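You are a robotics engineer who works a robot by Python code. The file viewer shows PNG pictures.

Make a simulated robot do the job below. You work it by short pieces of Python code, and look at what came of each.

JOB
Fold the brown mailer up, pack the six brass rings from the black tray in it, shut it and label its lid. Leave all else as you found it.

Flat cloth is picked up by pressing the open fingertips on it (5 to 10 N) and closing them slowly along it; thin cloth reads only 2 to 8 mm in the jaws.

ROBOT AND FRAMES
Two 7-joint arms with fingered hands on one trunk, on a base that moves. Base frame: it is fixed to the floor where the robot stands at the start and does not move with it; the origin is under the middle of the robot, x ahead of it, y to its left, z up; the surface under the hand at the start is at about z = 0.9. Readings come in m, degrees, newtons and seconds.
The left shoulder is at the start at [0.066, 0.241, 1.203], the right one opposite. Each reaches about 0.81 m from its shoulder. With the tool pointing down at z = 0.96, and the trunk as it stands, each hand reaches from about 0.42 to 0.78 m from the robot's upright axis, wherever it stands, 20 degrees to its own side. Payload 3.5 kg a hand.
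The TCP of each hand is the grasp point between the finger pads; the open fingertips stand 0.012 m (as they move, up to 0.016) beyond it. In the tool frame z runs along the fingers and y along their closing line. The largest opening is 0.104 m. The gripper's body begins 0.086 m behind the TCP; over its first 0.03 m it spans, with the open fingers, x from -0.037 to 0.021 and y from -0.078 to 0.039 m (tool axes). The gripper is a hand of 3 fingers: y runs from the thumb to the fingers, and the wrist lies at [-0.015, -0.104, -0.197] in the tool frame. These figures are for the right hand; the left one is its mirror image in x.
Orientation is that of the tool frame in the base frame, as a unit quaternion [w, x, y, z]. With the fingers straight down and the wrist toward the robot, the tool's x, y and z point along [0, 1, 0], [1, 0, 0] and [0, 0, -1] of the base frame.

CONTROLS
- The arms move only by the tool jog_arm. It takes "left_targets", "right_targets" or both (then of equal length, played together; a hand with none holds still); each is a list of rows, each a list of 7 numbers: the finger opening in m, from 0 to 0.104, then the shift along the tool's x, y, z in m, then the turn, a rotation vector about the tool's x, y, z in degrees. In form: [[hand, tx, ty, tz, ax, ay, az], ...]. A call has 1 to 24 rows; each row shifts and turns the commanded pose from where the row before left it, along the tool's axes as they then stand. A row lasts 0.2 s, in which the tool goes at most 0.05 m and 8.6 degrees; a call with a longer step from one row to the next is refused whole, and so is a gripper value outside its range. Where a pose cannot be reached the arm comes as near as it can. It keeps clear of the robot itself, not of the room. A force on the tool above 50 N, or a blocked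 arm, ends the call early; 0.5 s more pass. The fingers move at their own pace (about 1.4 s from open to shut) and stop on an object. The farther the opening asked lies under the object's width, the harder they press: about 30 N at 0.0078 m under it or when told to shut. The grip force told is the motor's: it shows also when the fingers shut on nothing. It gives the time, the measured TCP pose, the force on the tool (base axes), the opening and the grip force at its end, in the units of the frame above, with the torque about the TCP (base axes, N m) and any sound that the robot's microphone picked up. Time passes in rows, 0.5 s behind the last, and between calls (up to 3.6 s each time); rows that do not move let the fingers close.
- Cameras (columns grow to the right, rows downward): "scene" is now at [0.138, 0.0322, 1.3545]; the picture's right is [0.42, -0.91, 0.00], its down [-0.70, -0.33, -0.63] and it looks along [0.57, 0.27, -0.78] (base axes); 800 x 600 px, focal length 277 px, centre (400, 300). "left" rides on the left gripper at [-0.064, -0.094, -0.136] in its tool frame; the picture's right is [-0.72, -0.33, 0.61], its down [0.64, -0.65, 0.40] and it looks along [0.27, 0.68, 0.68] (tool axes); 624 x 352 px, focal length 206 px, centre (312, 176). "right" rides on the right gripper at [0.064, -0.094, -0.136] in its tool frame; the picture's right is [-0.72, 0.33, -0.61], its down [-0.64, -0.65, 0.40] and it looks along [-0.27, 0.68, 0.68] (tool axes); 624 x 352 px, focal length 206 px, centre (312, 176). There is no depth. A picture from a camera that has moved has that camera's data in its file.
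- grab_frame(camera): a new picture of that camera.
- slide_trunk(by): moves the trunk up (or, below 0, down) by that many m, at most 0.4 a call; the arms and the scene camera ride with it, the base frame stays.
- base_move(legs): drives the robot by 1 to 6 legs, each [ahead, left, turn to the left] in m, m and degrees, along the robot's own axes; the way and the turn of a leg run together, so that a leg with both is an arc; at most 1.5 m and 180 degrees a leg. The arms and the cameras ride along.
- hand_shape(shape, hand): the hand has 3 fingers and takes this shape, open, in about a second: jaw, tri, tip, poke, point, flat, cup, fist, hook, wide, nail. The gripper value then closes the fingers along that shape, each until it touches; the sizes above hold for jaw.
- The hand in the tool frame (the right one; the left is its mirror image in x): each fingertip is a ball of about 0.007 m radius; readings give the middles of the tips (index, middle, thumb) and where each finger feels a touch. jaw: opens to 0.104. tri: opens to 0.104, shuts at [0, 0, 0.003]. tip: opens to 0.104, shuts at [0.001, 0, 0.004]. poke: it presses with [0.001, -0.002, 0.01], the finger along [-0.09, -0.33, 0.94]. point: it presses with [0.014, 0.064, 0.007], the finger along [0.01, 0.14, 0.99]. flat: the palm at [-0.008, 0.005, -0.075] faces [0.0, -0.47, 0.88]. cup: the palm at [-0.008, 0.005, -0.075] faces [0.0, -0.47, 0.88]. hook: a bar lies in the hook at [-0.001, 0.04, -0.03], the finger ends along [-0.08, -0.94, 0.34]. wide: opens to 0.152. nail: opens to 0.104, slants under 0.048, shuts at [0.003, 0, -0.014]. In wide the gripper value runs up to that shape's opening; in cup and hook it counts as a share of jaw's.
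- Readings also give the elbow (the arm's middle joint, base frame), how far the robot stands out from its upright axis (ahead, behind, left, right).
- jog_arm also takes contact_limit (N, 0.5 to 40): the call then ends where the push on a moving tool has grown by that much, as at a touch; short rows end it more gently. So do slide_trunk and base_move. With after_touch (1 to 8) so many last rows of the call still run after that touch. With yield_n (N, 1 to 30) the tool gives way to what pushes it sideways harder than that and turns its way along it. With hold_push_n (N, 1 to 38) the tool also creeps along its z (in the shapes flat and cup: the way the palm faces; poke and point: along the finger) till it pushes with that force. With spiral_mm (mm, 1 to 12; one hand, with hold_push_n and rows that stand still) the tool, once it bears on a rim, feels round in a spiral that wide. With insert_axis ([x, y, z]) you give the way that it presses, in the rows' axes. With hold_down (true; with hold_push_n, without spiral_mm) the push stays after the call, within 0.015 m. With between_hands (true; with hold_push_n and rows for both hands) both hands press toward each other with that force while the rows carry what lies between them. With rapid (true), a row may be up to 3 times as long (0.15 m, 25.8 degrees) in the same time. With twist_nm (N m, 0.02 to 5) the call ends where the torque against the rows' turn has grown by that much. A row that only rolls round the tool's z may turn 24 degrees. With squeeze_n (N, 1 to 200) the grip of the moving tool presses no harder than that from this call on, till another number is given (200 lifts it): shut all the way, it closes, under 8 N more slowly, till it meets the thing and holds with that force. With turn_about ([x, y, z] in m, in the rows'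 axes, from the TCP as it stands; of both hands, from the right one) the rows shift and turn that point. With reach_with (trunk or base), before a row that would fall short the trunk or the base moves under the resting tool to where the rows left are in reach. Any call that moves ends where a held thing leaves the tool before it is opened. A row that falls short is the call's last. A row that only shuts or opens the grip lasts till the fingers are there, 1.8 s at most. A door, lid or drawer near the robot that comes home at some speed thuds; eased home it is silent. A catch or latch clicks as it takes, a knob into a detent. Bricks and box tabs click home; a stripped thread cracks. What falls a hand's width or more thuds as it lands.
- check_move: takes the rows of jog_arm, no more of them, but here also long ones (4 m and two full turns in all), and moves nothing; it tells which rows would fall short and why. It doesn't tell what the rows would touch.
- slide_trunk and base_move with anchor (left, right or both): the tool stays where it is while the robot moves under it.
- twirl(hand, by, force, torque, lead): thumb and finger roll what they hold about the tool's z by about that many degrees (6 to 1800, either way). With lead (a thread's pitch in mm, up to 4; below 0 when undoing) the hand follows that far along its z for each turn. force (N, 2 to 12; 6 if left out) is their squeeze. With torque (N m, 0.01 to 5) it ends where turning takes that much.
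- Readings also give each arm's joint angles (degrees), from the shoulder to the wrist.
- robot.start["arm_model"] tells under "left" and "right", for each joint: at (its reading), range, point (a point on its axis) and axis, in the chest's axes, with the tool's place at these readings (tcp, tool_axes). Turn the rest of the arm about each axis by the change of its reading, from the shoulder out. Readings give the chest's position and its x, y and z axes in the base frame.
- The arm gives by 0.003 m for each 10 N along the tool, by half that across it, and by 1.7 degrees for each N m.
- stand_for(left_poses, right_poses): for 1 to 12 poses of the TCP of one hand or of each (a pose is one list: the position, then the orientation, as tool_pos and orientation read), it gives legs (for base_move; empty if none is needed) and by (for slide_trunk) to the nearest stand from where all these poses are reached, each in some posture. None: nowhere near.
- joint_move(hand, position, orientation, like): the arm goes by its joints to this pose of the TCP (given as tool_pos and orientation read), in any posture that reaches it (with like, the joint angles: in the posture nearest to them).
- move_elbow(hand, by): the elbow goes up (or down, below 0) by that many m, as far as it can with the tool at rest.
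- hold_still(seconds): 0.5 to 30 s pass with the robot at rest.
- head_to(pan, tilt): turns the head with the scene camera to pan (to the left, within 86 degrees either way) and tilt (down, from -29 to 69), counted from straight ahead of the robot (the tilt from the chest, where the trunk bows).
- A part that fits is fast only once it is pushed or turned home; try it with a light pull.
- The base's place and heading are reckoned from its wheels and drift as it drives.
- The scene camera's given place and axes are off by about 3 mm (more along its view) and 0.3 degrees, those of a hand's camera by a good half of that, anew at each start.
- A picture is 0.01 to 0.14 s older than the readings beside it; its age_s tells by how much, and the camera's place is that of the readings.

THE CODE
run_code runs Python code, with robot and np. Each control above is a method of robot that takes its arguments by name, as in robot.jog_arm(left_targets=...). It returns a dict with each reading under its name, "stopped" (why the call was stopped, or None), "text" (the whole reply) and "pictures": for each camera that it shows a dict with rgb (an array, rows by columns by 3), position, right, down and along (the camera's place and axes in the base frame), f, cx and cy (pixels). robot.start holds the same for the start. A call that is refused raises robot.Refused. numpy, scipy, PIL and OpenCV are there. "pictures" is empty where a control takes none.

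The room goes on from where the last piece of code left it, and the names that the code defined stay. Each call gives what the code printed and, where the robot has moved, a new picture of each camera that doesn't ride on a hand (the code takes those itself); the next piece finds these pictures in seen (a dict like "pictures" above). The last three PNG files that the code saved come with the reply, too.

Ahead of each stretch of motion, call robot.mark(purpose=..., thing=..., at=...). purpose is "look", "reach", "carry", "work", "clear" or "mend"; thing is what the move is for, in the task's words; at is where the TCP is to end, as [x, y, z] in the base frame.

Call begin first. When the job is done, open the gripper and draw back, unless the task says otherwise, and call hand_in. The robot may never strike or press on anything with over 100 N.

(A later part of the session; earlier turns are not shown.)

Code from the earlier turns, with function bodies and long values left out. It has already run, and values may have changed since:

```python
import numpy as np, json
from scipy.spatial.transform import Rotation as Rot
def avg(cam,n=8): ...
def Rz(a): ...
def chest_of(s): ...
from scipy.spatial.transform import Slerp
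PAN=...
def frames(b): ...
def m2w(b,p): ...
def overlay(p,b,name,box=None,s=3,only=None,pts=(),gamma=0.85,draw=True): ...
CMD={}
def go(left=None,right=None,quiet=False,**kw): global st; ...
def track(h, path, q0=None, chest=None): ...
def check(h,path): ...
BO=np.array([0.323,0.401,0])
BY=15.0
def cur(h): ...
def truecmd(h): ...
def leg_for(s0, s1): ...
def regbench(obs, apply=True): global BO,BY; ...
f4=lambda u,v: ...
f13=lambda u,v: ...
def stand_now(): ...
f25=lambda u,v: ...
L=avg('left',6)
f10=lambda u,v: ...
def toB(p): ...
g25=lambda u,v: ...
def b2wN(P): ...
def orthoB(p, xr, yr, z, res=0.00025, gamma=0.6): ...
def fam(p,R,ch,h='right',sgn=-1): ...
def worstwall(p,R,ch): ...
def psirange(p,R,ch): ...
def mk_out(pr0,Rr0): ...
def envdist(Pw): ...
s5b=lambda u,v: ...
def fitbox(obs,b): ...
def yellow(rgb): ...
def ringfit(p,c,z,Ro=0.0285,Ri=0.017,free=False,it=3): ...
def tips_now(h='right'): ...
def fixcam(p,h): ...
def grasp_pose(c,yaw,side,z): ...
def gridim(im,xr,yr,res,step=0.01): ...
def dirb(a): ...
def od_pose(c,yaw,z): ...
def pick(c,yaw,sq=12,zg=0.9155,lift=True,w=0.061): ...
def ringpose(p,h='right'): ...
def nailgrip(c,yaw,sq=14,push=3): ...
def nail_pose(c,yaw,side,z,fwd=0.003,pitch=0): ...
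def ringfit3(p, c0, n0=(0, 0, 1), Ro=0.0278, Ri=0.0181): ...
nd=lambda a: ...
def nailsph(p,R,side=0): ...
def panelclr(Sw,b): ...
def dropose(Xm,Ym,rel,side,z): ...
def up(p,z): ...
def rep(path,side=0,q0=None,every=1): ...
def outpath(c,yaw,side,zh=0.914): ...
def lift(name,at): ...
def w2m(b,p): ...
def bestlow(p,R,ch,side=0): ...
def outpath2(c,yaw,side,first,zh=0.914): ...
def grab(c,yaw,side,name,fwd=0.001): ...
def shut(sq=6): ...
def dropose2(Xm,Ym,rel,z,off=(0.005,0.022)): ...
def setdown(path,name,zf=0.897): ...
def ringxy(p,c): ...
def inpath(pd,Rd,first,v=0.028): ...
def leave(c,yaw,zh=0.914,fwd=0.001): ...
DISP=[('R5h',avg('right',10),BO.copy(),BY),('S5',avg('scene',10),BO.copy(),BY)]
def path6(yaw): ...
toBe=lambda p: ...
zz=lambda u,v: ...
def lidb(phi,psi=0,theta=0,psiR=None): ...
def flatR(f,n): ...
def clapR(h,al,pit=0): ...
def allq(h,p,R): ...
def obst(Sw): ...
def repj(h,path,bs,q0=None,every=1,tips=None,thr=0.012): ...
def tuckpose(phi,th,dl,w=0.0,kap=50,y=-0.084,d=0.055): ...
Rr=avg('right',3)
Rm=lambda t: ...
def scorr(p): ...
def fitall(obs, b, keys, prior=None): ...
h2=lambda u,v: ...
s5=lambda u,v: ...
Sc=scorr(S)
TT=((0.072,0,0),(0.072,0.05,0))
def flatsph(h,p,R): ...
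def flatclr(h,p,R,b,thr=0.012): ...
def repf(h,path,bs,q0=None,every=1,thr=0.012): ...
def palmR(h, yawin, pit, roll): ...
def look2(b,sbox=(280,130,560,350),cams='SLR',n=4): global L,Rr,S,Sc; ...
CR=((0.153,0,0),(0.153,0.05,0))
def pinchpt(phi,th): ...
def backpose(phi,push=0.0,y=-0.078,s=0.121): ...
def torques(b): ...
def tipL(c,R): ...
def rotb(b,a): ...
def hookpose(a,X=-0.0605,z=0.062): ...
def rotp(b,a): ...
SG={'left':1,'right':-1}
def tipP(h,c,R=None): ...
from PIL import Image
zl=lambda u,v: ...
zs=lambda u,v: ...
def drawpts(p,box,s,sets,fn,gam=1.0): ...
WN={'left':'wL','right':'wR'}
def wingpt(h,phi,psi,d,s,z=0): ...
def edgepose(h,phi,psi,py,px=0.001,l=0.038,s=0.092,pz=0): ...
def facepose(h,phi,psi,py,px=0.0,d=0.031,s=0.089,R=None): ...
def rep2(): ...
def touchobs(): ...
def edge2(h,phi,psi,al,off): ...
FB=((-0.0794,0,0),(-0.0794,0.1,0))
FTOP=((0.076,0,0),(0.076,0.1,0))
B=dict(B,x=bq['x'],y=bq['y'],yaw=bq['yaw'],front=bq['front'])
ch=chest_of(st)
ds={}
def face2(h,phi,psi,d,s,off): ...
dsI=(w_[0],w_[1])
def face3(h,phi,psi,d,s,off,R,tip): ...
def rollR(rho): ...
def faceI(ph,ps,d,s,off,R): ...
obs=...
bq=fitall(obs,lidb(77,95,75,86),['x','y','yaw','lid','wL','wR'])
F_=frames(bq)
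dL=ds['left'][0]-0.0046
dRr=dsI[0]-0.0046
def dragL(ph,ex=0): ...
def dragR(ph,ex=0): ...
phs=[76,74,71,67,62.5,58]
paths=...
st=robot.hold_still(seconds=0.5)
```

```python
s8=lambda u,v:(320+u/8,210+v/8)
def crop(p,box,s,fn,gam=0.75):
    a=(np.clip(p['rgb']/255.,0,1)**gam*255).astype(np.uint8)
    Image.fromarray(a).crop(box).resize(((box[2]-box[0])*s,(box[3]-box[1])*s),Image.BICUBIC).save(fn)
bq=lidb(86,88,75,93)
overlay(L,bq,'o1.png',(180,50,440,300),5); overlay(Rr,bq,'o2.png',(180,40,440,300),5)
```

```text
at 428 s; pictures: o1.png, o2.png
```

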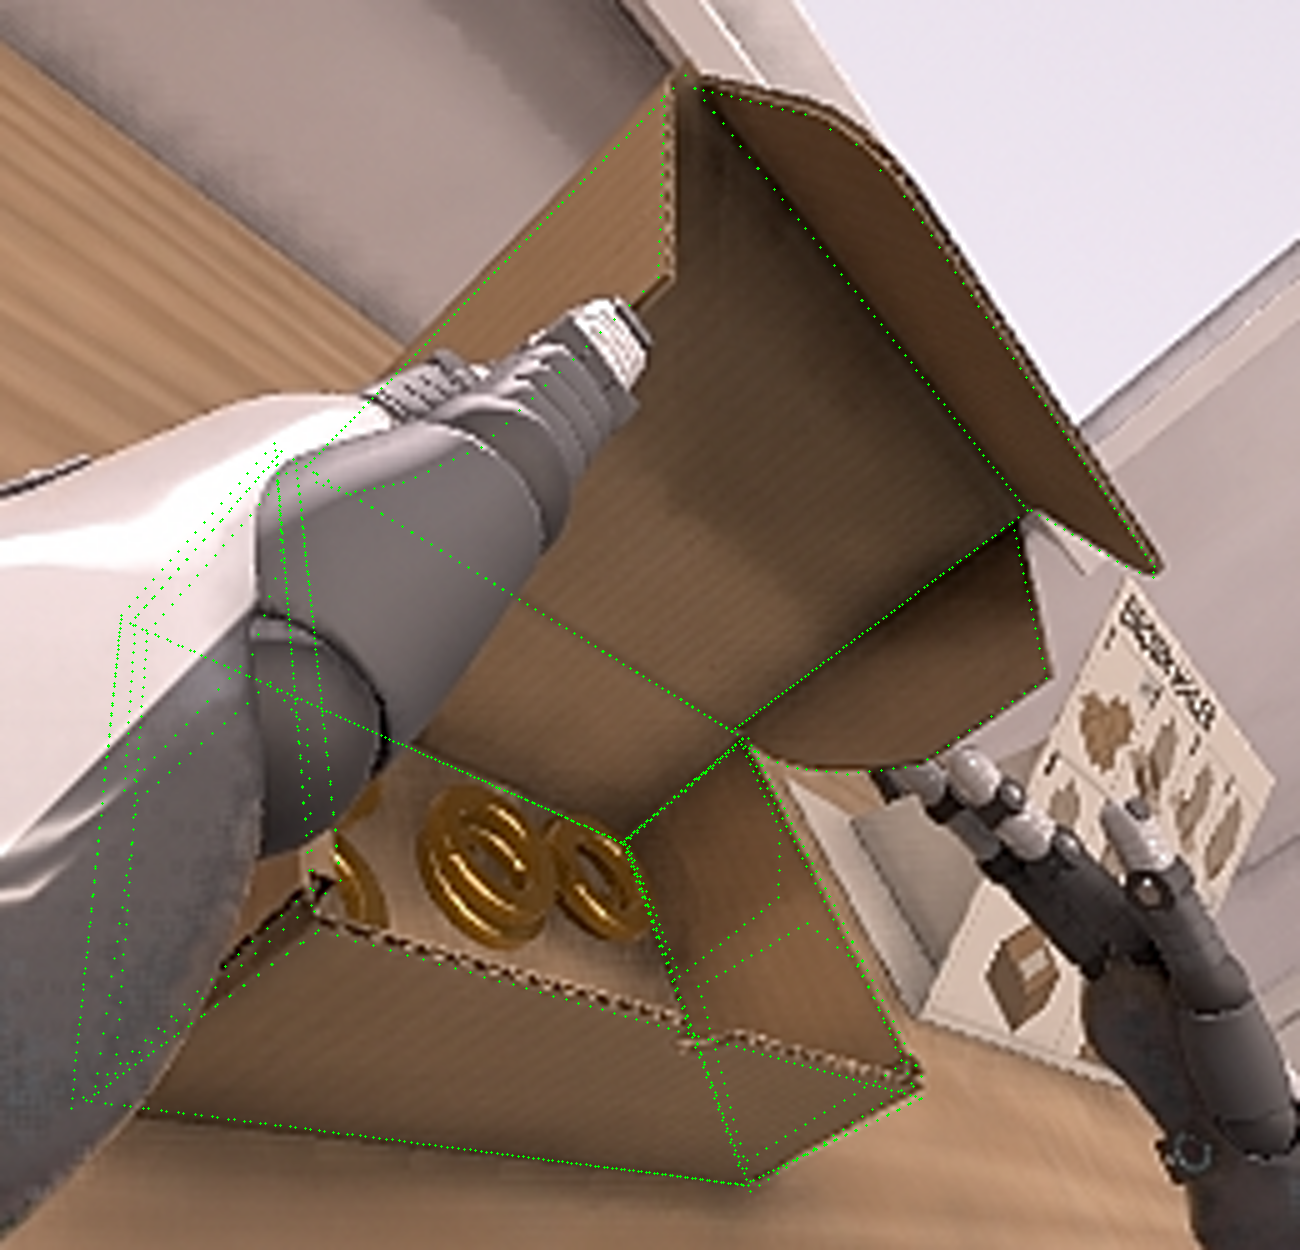

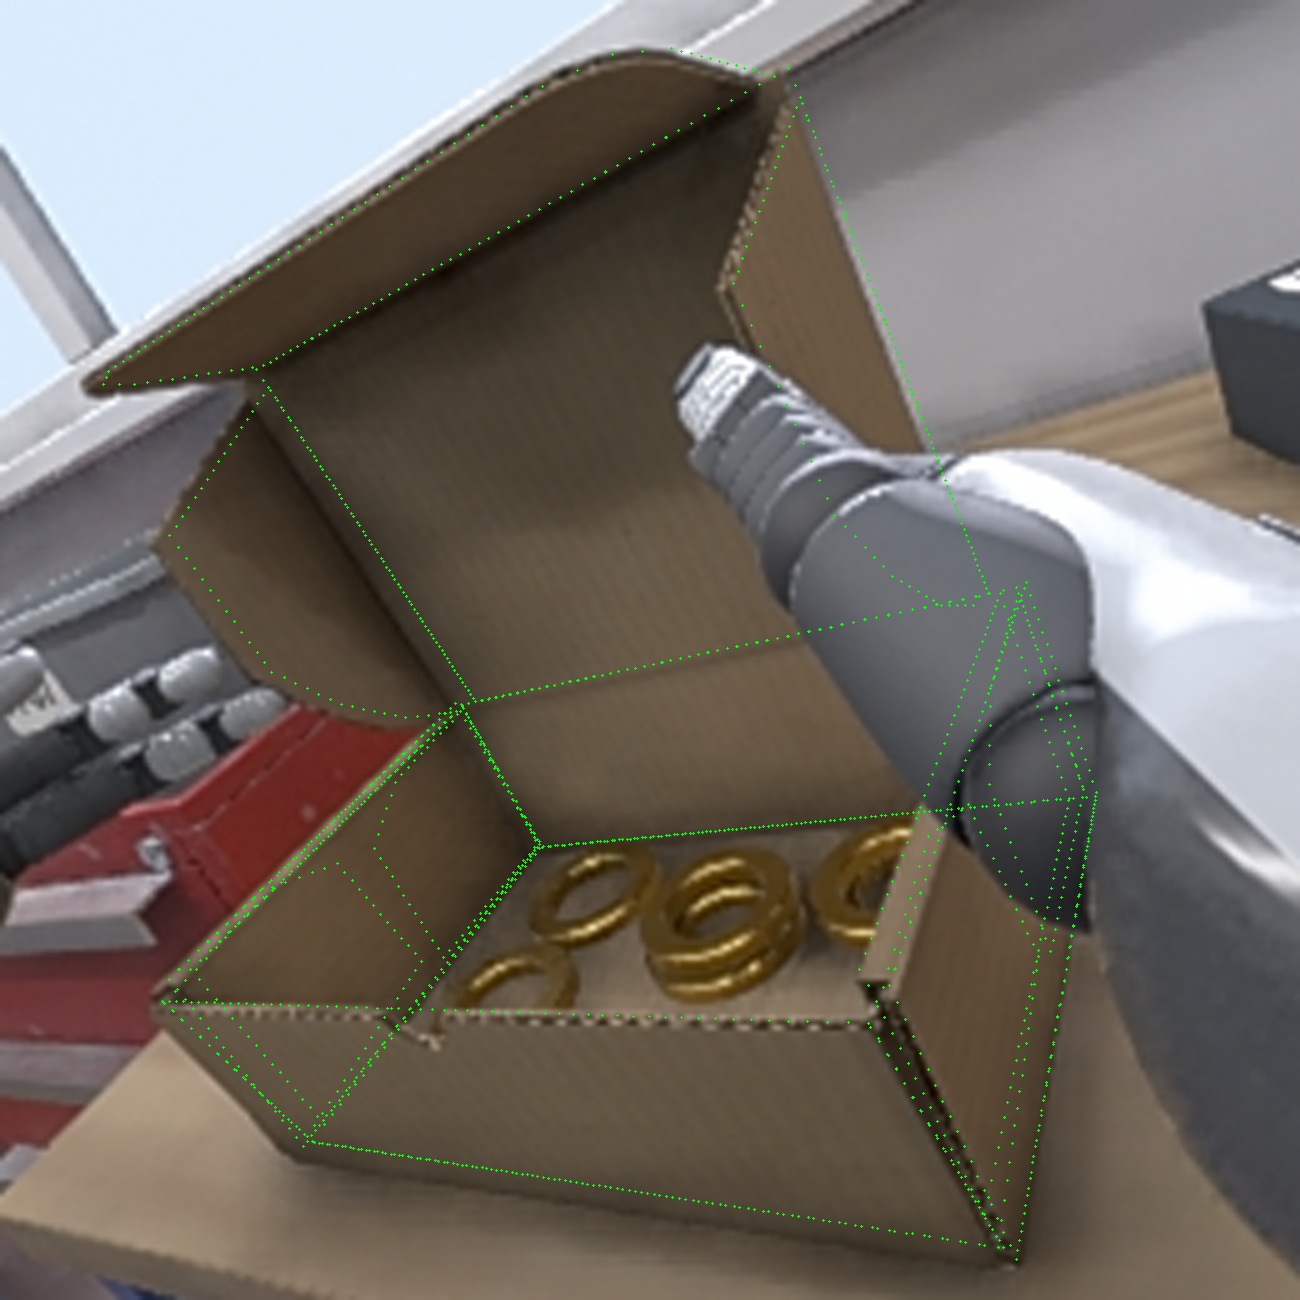

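```python
l5=lambda u,v:(180+u/5,50+v/5); r5=lambda u,v:(180+u/5,40+v/5)
WE=lambda n,sg:(n,((0.069,sg*0.122,0),(0.069,sg*0.066,0)))
obs=[(Sc,s8(1028,1062),'m',(-0.0794,-0.1229,0)),(Sc,s8(1062,905),'m',(-0.0794,-0.1229,0.081)),(Sc,s8(203,1030),'m',(-0.0794,0.1229,0)),(Sc,s8(163,870),'m',(-0.0794,0.1229,0.081)),
 (Sc,s8(196,400),*WE('wL',-1)),(Sc,s8(1038,400),*WE('wR',1)),(Sc,s8(300,206),'tuck',TT),(Sc,s8(900,221),'tuck',TT),(Sc,s8(300,90),'lid',CR),(Sc,s8(900,104),'lid',CR),
 (L,l5(670,278),'wL',(0.069,-0.122,0)),(L,l5(1049,678),'wR',(0.069,0.122,0)),(L,l5(684,72),'lid',(0.153,0.11,0)),(L,l5(1030,512),'lid',(0.153,-0.11,0)),(L,l5(400,1149),'m',FB),(L,l5(500,969),'front',FTOP),(L,l5(800,1054),'front',FTOP),
 (Rr,r5(152,545),'wL',(0.069,-0.122,0)),(Rr,r5(724,292),'wR',(0.069,0.122,0)),(Rr,r5(786,78),'lid',(0.153,-0.11,0)),(Rr,r5(1018,1268),'m',(-0.0794,-0.1229,0)),(Rr,r5(298,1162),'m',(-0.0794,0.1229,0)),(Rr,r5(300,1015),'front',FTOP),(Rr,r5(750,1024),'front',FTOP)]
bq=fitall(obs,lidb(86,88,75,93),['x','y','yaw','lid','wL','wR','front','tuck'])
F_=frames(bq)
for h,ts in touchobs().items():
    for t in ts: print(h,np.round((np.linalg.inv(F_[WN[h]])@[*t,1])[:3],4))
```

```text
res [-1.1  0.5 -0.3 -0.5 -0.8  0.6 -1.1 -0.1 -0.2 -1.5 -0.1  0.1 -0.3 -0.2
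 -2.   0.7 -0.2  0.5  0.5  0.7 -0.2 -0.   2.1 -2.4 -1.6  1.6 -0.7  0.3
 -0.6 -1.  -1.3  1.1  0.2 -0.2 -1.2  1.8  1.7]
shift [-2.6  0.8] dyaw 0.47 phi 85.9 {'wL': 87.8, 'wR': 93.3, 'front': 85.4, 'tuck': 75.7}
left [ 0.0649 -0.0606 -0.0013]
right [ 0.0645  0.062  -0.0026]
at 428 s; pictures: none, as the robot has not moved
```

```python
B=dict(B,x=bq['x'],y=bq['y'],yaw=bq['yaw'],front=bq['front']); RB=Rz(B['yaw']); ch=chest_of(st)
Rk={h:clapR(h,29) for h in SG}
MTc={'left':np.array([0.0105,0.1068,-0.0207]),'right':np.array([-0.0105,0.1068,-0.0207])}
D2,S2_=0.013,0.108
def grip2(h,phi,py,dx=0.0,dz=0.0,R=None):
    R=Rk[h] if R is None else R
    c=wingpt(h,phi,92,D2,S2_,-0.0086)+RB@np.array([dx,-SG[h]*py,dz]); return (c-R@MTc[h],R,0.104)
paths={}
for h in SG:
    p,R=CMD[h]; t0=p+R@MTc[h]; sl=Slerp([0,1],Rot.from_matrix([R,Rk[h]])); e=grip2(h,86,-0.012); t1=e[0]+e[1]@MTc[h]
    print(h,np.round(w2m(B,t0),3),np.round(w2m(B,t1),3))
    def tp(t,u): Ru=sl(u).as_matrix(); return (t-Ru@MTc[h],Ru,0.104)
    m0=w2m(B,t0); m1=w2m(B,t1)
    pts=[([m0[0]+0.001,m0[1]+SG[h]*0.008,m0[2]+0.002],0.1),([m0[0]+0.005,SG[h]*0.135,m0[2]+0.010],0.3),([m0[0]+0.018,SG[h]*0.138,m0[2]+0.025],0.55),([m0[0]+0.036,SG[h]*0.136,m0[2]+0.040],0.82)]
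    paths[h]=[tp(m2w(B,c),u) for c,u in pts]+[e]+[grip2(h,86,py) for py in (-0.005,0.0,0.004,0.007)]
    repf(h,paths[h],[lidb(86,84,75)]*6+[lidb(86,92,75)]*3); check(h,paths[h])
```

```text
left [0.006 0.114 0.133] [0.059 0.13  0.185]
0 [0.001 0.116 0.135] [11, 31, -21, 96, 119, -34, 3] 44 ['fing-wL:-1'] bench 0.127
1 [0.005 0.129 0.143] [12, 32, -18, 95, 119, -37, 4] 44 ['fing-wL:3'] bench 0.132
2 [0.018 0.132 0.158] [15, 32, -19, 94, 118, -38, 7] 45 ['fing-wL:7'] bench 0.138
3 [0.036 0.13  0.173] [19, 32, -20, 92, 118, -38, 10] 46 ['fing-wL:7'] chest 0.138
4 [0.053 0.124 0.185] [24, 32, -23, 89, 117, -38, 12] 46 ['fing-wL:3'] chest 0.129
5 [0.053 0.117 0.185] [24, 31, -23, 90, 117, -37, 12] 47 ['fing-lid:12', 'fing-wL:-4'] chest 0.129
6 [0.053 0.112 0.185] [24, 31, -24, 90, 116, -36, 12] 47 ['fing-lid:11', 'fing-wL:-6'] chest 0.129
7 [0.053 0.108 0.185] [25, 31, -25, 90, 116, -36, 13] 48 ['fing-lid:10', 'fing-wL:-8'] chest 0.129
8 [0.053 0.105 0.185] [25, 31, -25, 90, 116, -35, 13] 48 ['fing-lid:10', 'fing-wL:-6'] chest 0.129
check left every row is in reach
left fingertips at the last pose, as now bent (base frame): [[0.447, 0.249, 1.107], [0.459, 0.248, 1.084], [0.404, 0.259, 1.135]]
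right [ 0.01  -0.112  0.137] [ 0.059 -0.13   0.185]
0 [ 0.006 -0.114  0.136] [17, 44, -38, 105, 106, -12, 8] 38 ['fing-wR:-5'] bench 0.15
1 [ 0.01  -0.129  0.145] [14, 43, -32, 104, 113, -17, 4] 39 ['fing-wR:4'] bench 0.151
2 [ 0.023 -0.132  0.161] [15, 41, -29, 103, 115, -21, 7] 41 ['fing-wR:8'] bench 0.153
3 [ 0.04  -0.13   0.177] [18, 39, -28, 100, 117, -24, 11] 44 ['fing-wR:8'] bench 0.154
4 [ 0.053 -0.124  0.185] [21, 36, -27, 97, 118, -26, 14] 46 ['fing-wR:3'] bench 0.154
5 [ 0.053 -0.117  0.185] [21, 36, -28, 97, 117, -25, 15] 46 ['fing-lid:12', 'fing-wR:-4'] bench 0.154
6 [ 0.053 -0.112  0.185] [22, 36, -29, 98, 116, -24, 15] 46 ['fing-lid:11', 'fing-wR:-6'] bench 0.154
7 [ 0.053 -0.108  0.185] [22, 36, -29, 98, 115, -24, 16] 46 ['fing-lid:10', 'fing-wR:-8'] bench 0.154
8 [ 0.053 -0.105  0.185] [22, 35, -30, 98, 115, -23, 16] 46 ['fing-lid:10', 'fing-wR:-6'] bench 0.154
check right every row is in reach
right fingertips at the last pose, as now bent (base frame): [[0.511, 0.03, 1.106], [0.521, 0.036, 1.084], [0.484, -0.007, 1.137]]
at 429 s; pictures: scene
```

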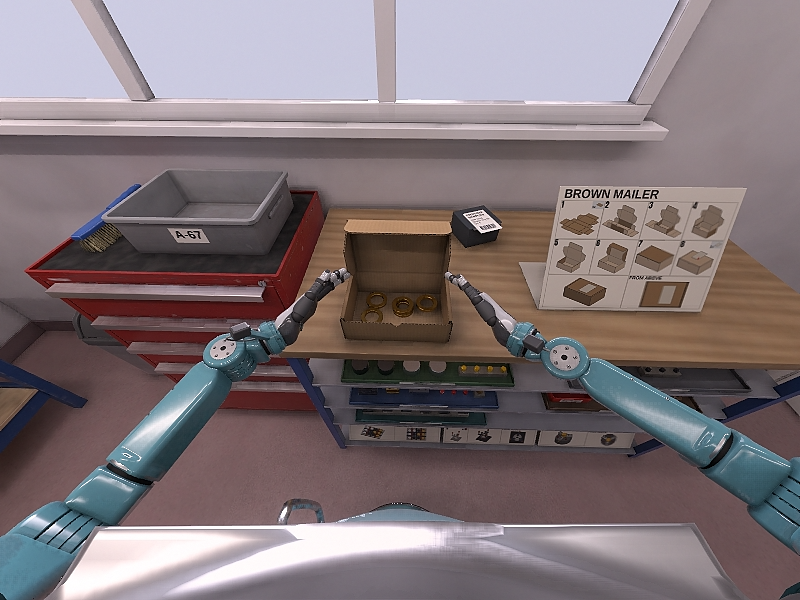

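```python
robot.mark(purpose='mend',thing='lid wings of the brown mailer',at=[float(x) for x in paths['right'][-1][0]])
r=go(left=paths['left'][:5],right=paths['right'][:5]); rep2()
print(truecmd('left'),truecmd('right'))
look2(lidb(87,84,75))
overlay(L,lidb(87,84,75),'o1.png',(180,50,440,300),5); overlay(Rr,lidb(87,84,75),'o2.png',(180,40,440,300),5); overlay(Sc,lidb(87,84,75),'o0.png',(320,210,480,350),8)
```

```text
t 430.3 stopped None
  left [0.356, 0.2148, 1.0957] [0.567, 0.425, 0.565, -0.422] F [0.1, -0.3, 1.2] w 0.096 gf 0.1 q [24.1, 33.3, -24.2, 90.3, 119.2, -36.5, 10.9] elb [-0.0816, 0.36, 1.0729]
  right [0.4235, 0.001, 1.095] [0.572, -0.42, -0.571, -0.413] F [-1.5, -1.2, 0.6] w 0.0 gf 0.1 q [21.8, 38.2, -29.0, 97.4, 119.7, -24.7, 13.4] elb [0.181, -0.4085, 1.079]
   right_touch : [None, [-0.0124, 0.1129, -0.0183], None]
   left joints allow a turn about the tool's z of : [80.0, -140.0]
   right joints allow a turn about the tool's z of : [160.0, -90.0]
   stops so far : 1, the hardest at 50 N
   err mm left [-0.8 -1.1 -0.1] 0.4
   err mm right [ 1.6 -2.4 -0.8] 0.6
left pushes [-0.   0.3 -1.2] touch [] tips [[-0.0117, 0.0961, -0.0245], [0.0099, 0.1053, -0.0192]]
right pushes [ 1.8  0.7 -0.6] touch [None, [0.0657, -0.1306, 0.1817], None] tips [[0.011, 0.0935, -0.0212], [-0.0104, 0.1071, -0.0202]]
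[ 0.00060023  0.00123873 -0.00101371] [-0.00178144  0.00154453  0.00108437]
at 431 s; pictures: scene, o1.png, o2.png, o0.png
```

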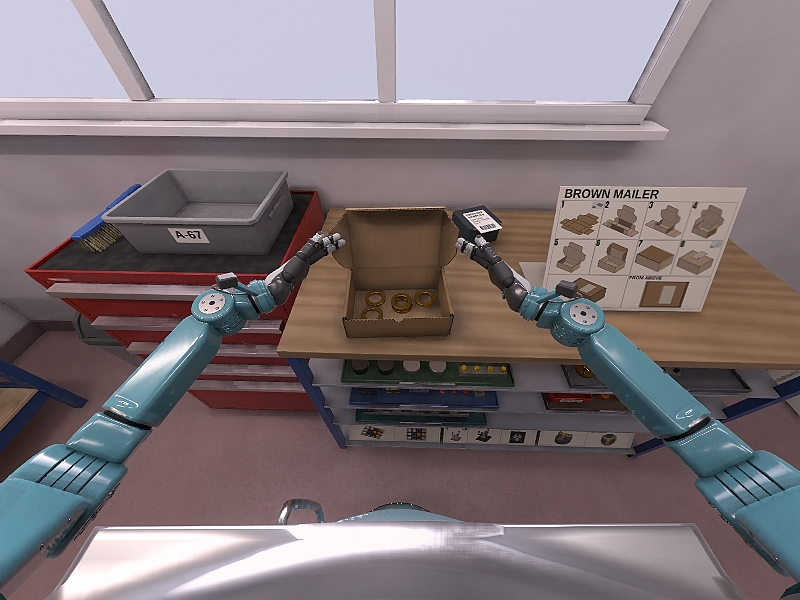

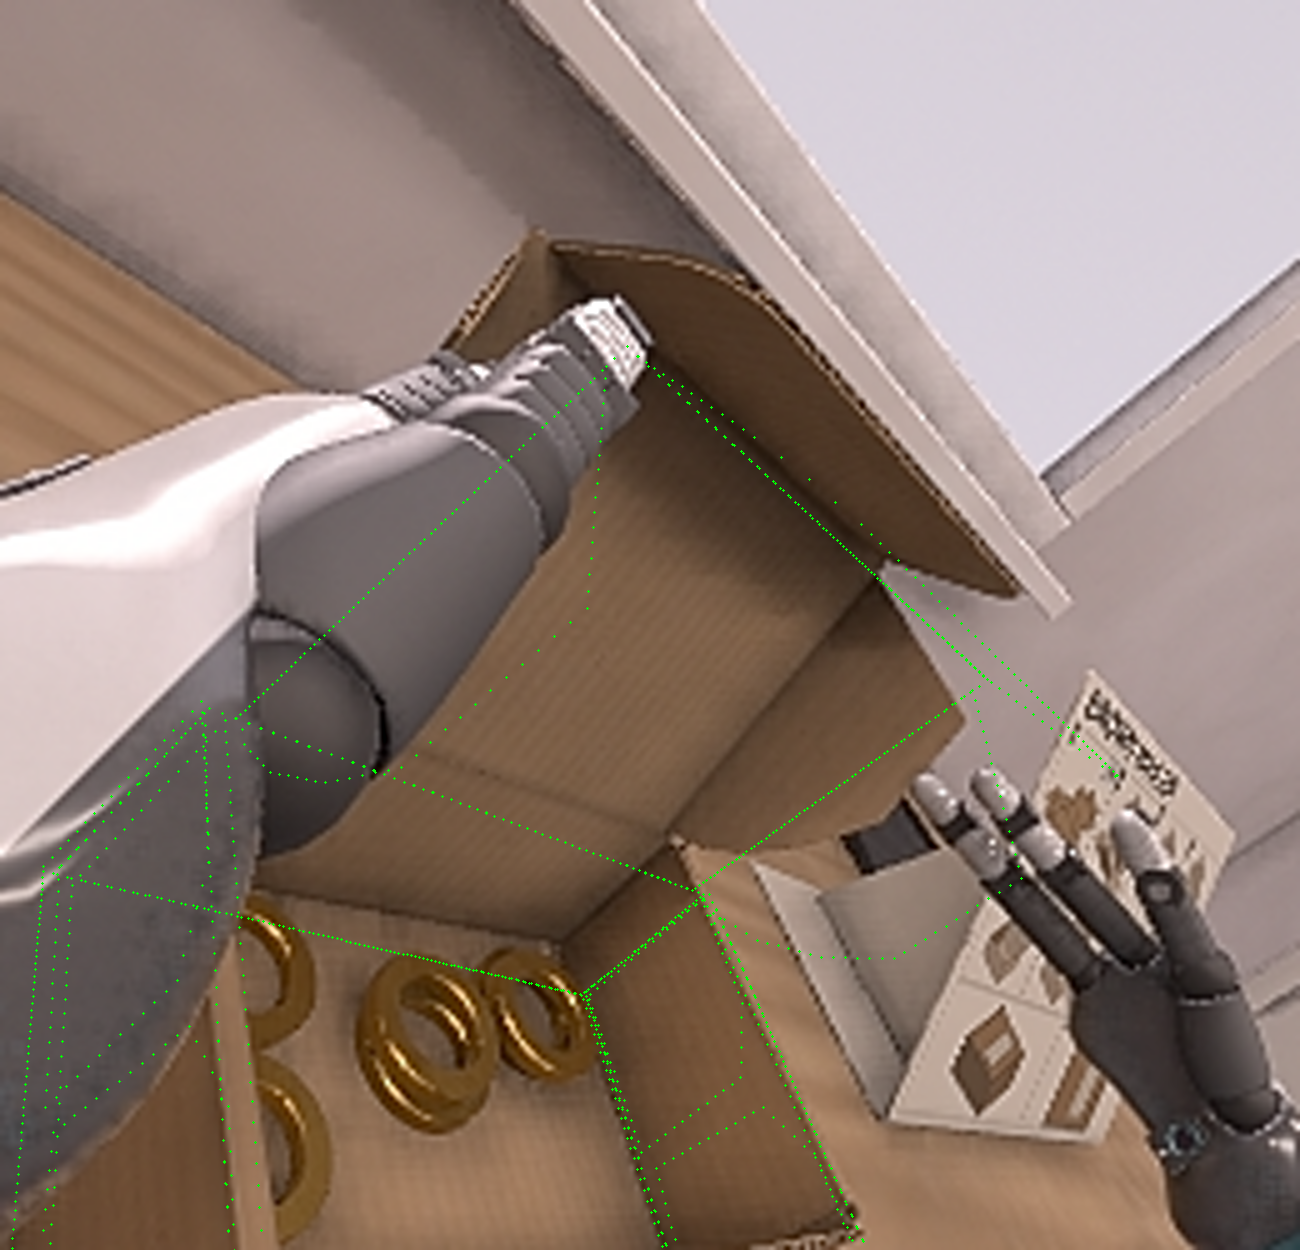

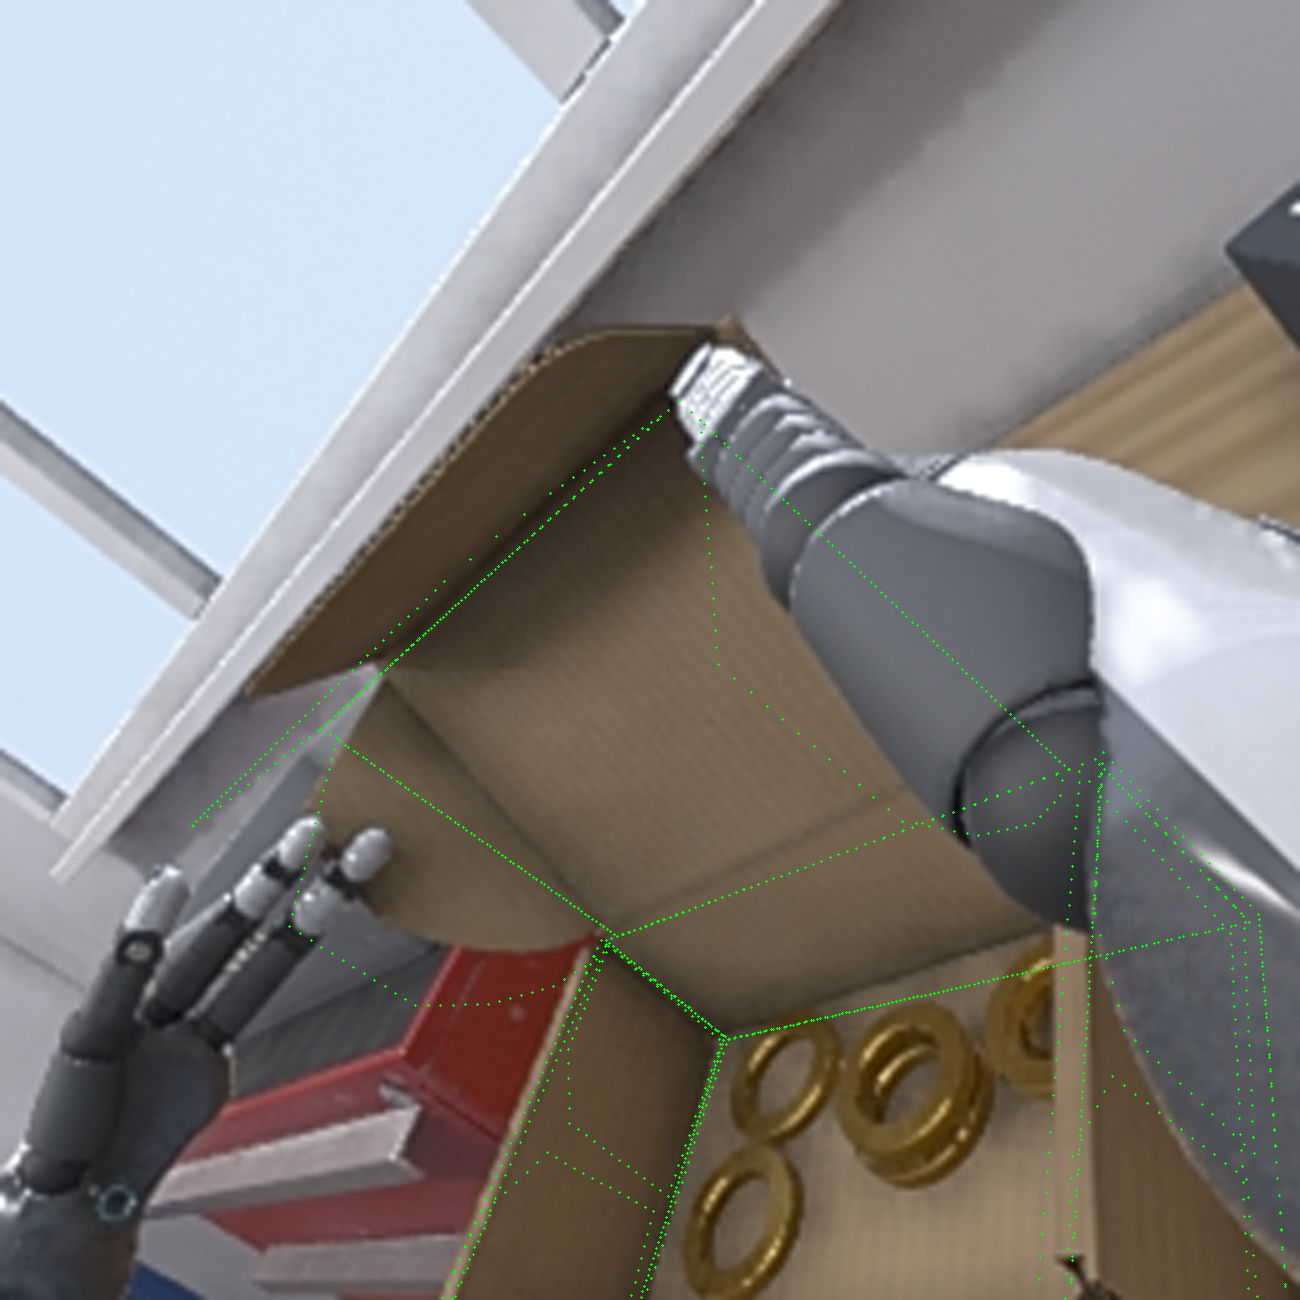

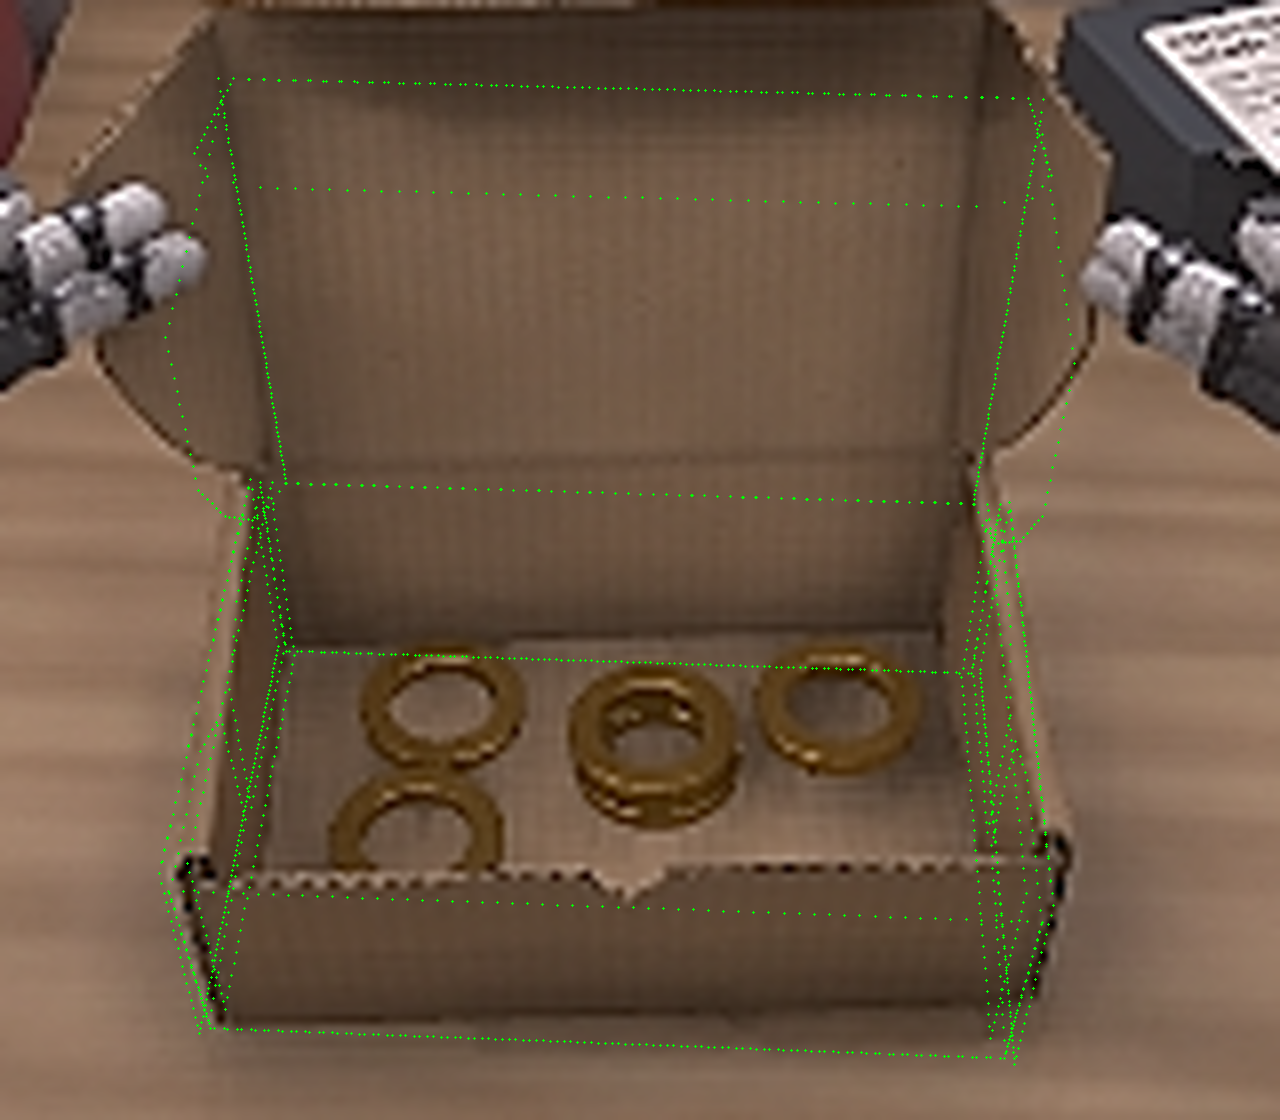

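```python
st=robot.hold_still(seconds=0.6); rep2()
S=avg('scene',6); L=avg('left',6); Rr=avg('right',6); Sc=scorr(S)
obs=[(Sc,s8(1028,1008),'m',(-0.0794,-0.1229,0)),(Sc,s8(1071,845),'m',(-0.0794,-0.1229,0.081)),(Sc,s8(220,1024),'m',(-0.0794,0.1229,0)),(Sc,s8(178,863),'m',(-0.0794,0.1229,0.081)),
 (Sc,s8(66,172),'wL',(0.069,-0.122,0)),(Sc,s8(1113,160),'wR',(0.069,0.122,0)),(Sc,s8(942,634),'m',(0.0766,-0.113,0.0028)),
 (L,l5(966,718),'wR',(0.069,0.122,0)),(L,l5(538,232),'lid',(0.153,0.11,0)),(L,l5(884,563),'lid',(0.153,-0.11,0)),(L,l5(556,945),'m',(0.0766,-0.113,0.0028)),(L,l5(862,1212),'m',(-0.0794,-0.1229,0.081)),(L,l5(900,433),'tuck',TT),
 (Rr,r5(733,316),'lid',(0.153,-0.11,0)),(Rr,r5(375,665),'lid',(0.153,0.11,0)),(Rr,r5(718,1030),'m',(0.0766,0.113,0.0028)),(Rr,r5(400,520),'tuck',TT)]
bq=fitall(obs,lidb(100,50,75),['x','y','yaw','lid','wL','wR','tuck'])
F_=frames(bq)
for h in SG:
    p,R=cur(h)
    for t in st[h+'_fingertips']: print(h,'tip',np.round((np.linalg.inv(F_[WN[h]])@[*(p+R@np.array(t)),1])[:3],4))
for h,ts in touchobs().items():
    for t in ts: print(h,'touch',np.round((np.linalg.inv(F_[WN[h]])@[*t,1])[:3],4))
overlay(L,bq,'o1.png',(180,50,440,300),5); overlay(Rr,bq,'o2.png',(180,40,440,300),5); overlay(Sc,bq,'o0.png',(300,195,500,350),6)
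```

```text
left pushes [ 0.   0.3 -0.1] touch [] tips [[-0.0117, 0.0961, -0.0245], [0.0099, 0.1053, -0.0192]]
right pushes [ 0.9  0.6 -0.1] touch [None, [0.065, -0.1296, 0.1836], None] tips [[0.011, 0.0935, -0.0212], [-0.0098, 0.1061, -0.0187]]
res [ 0.1 -1.2 -0.2 -1.7 -0.4  0.2 -0.1 -0.5 -0.1  0.7 -0.1 -0.1 -1.6 -1.2
  0.7  1.5 -1.3  2.9 -0.6  0.5 -1.   0.3  0.4  0.1  1.6  1.1  1.3  1.7
 -0.3  1.2  0.9 -1.7]
shift [13.7  1.5] dyaw 4.83 phi 104.1 {'wL': 58.5, 'wR': 66.8, 'tuck': 73.7}
left tip [ 0.066  -0.1167  0.0183]
left tip [ 0.0511 -0.0979  0.0163]
left tip [ 0.1159 -0.1348  0.0182]
right tip [0.0914 0.1089 0.0092]
right tip [0.0749 0.0917 0.0037]
right tip [0.1421 0.1288 0.0057]
right touch [0.0687 0.0922 0.0023]
at 431 s; pictures: scene, o1.png, o2.png, o0.png
```

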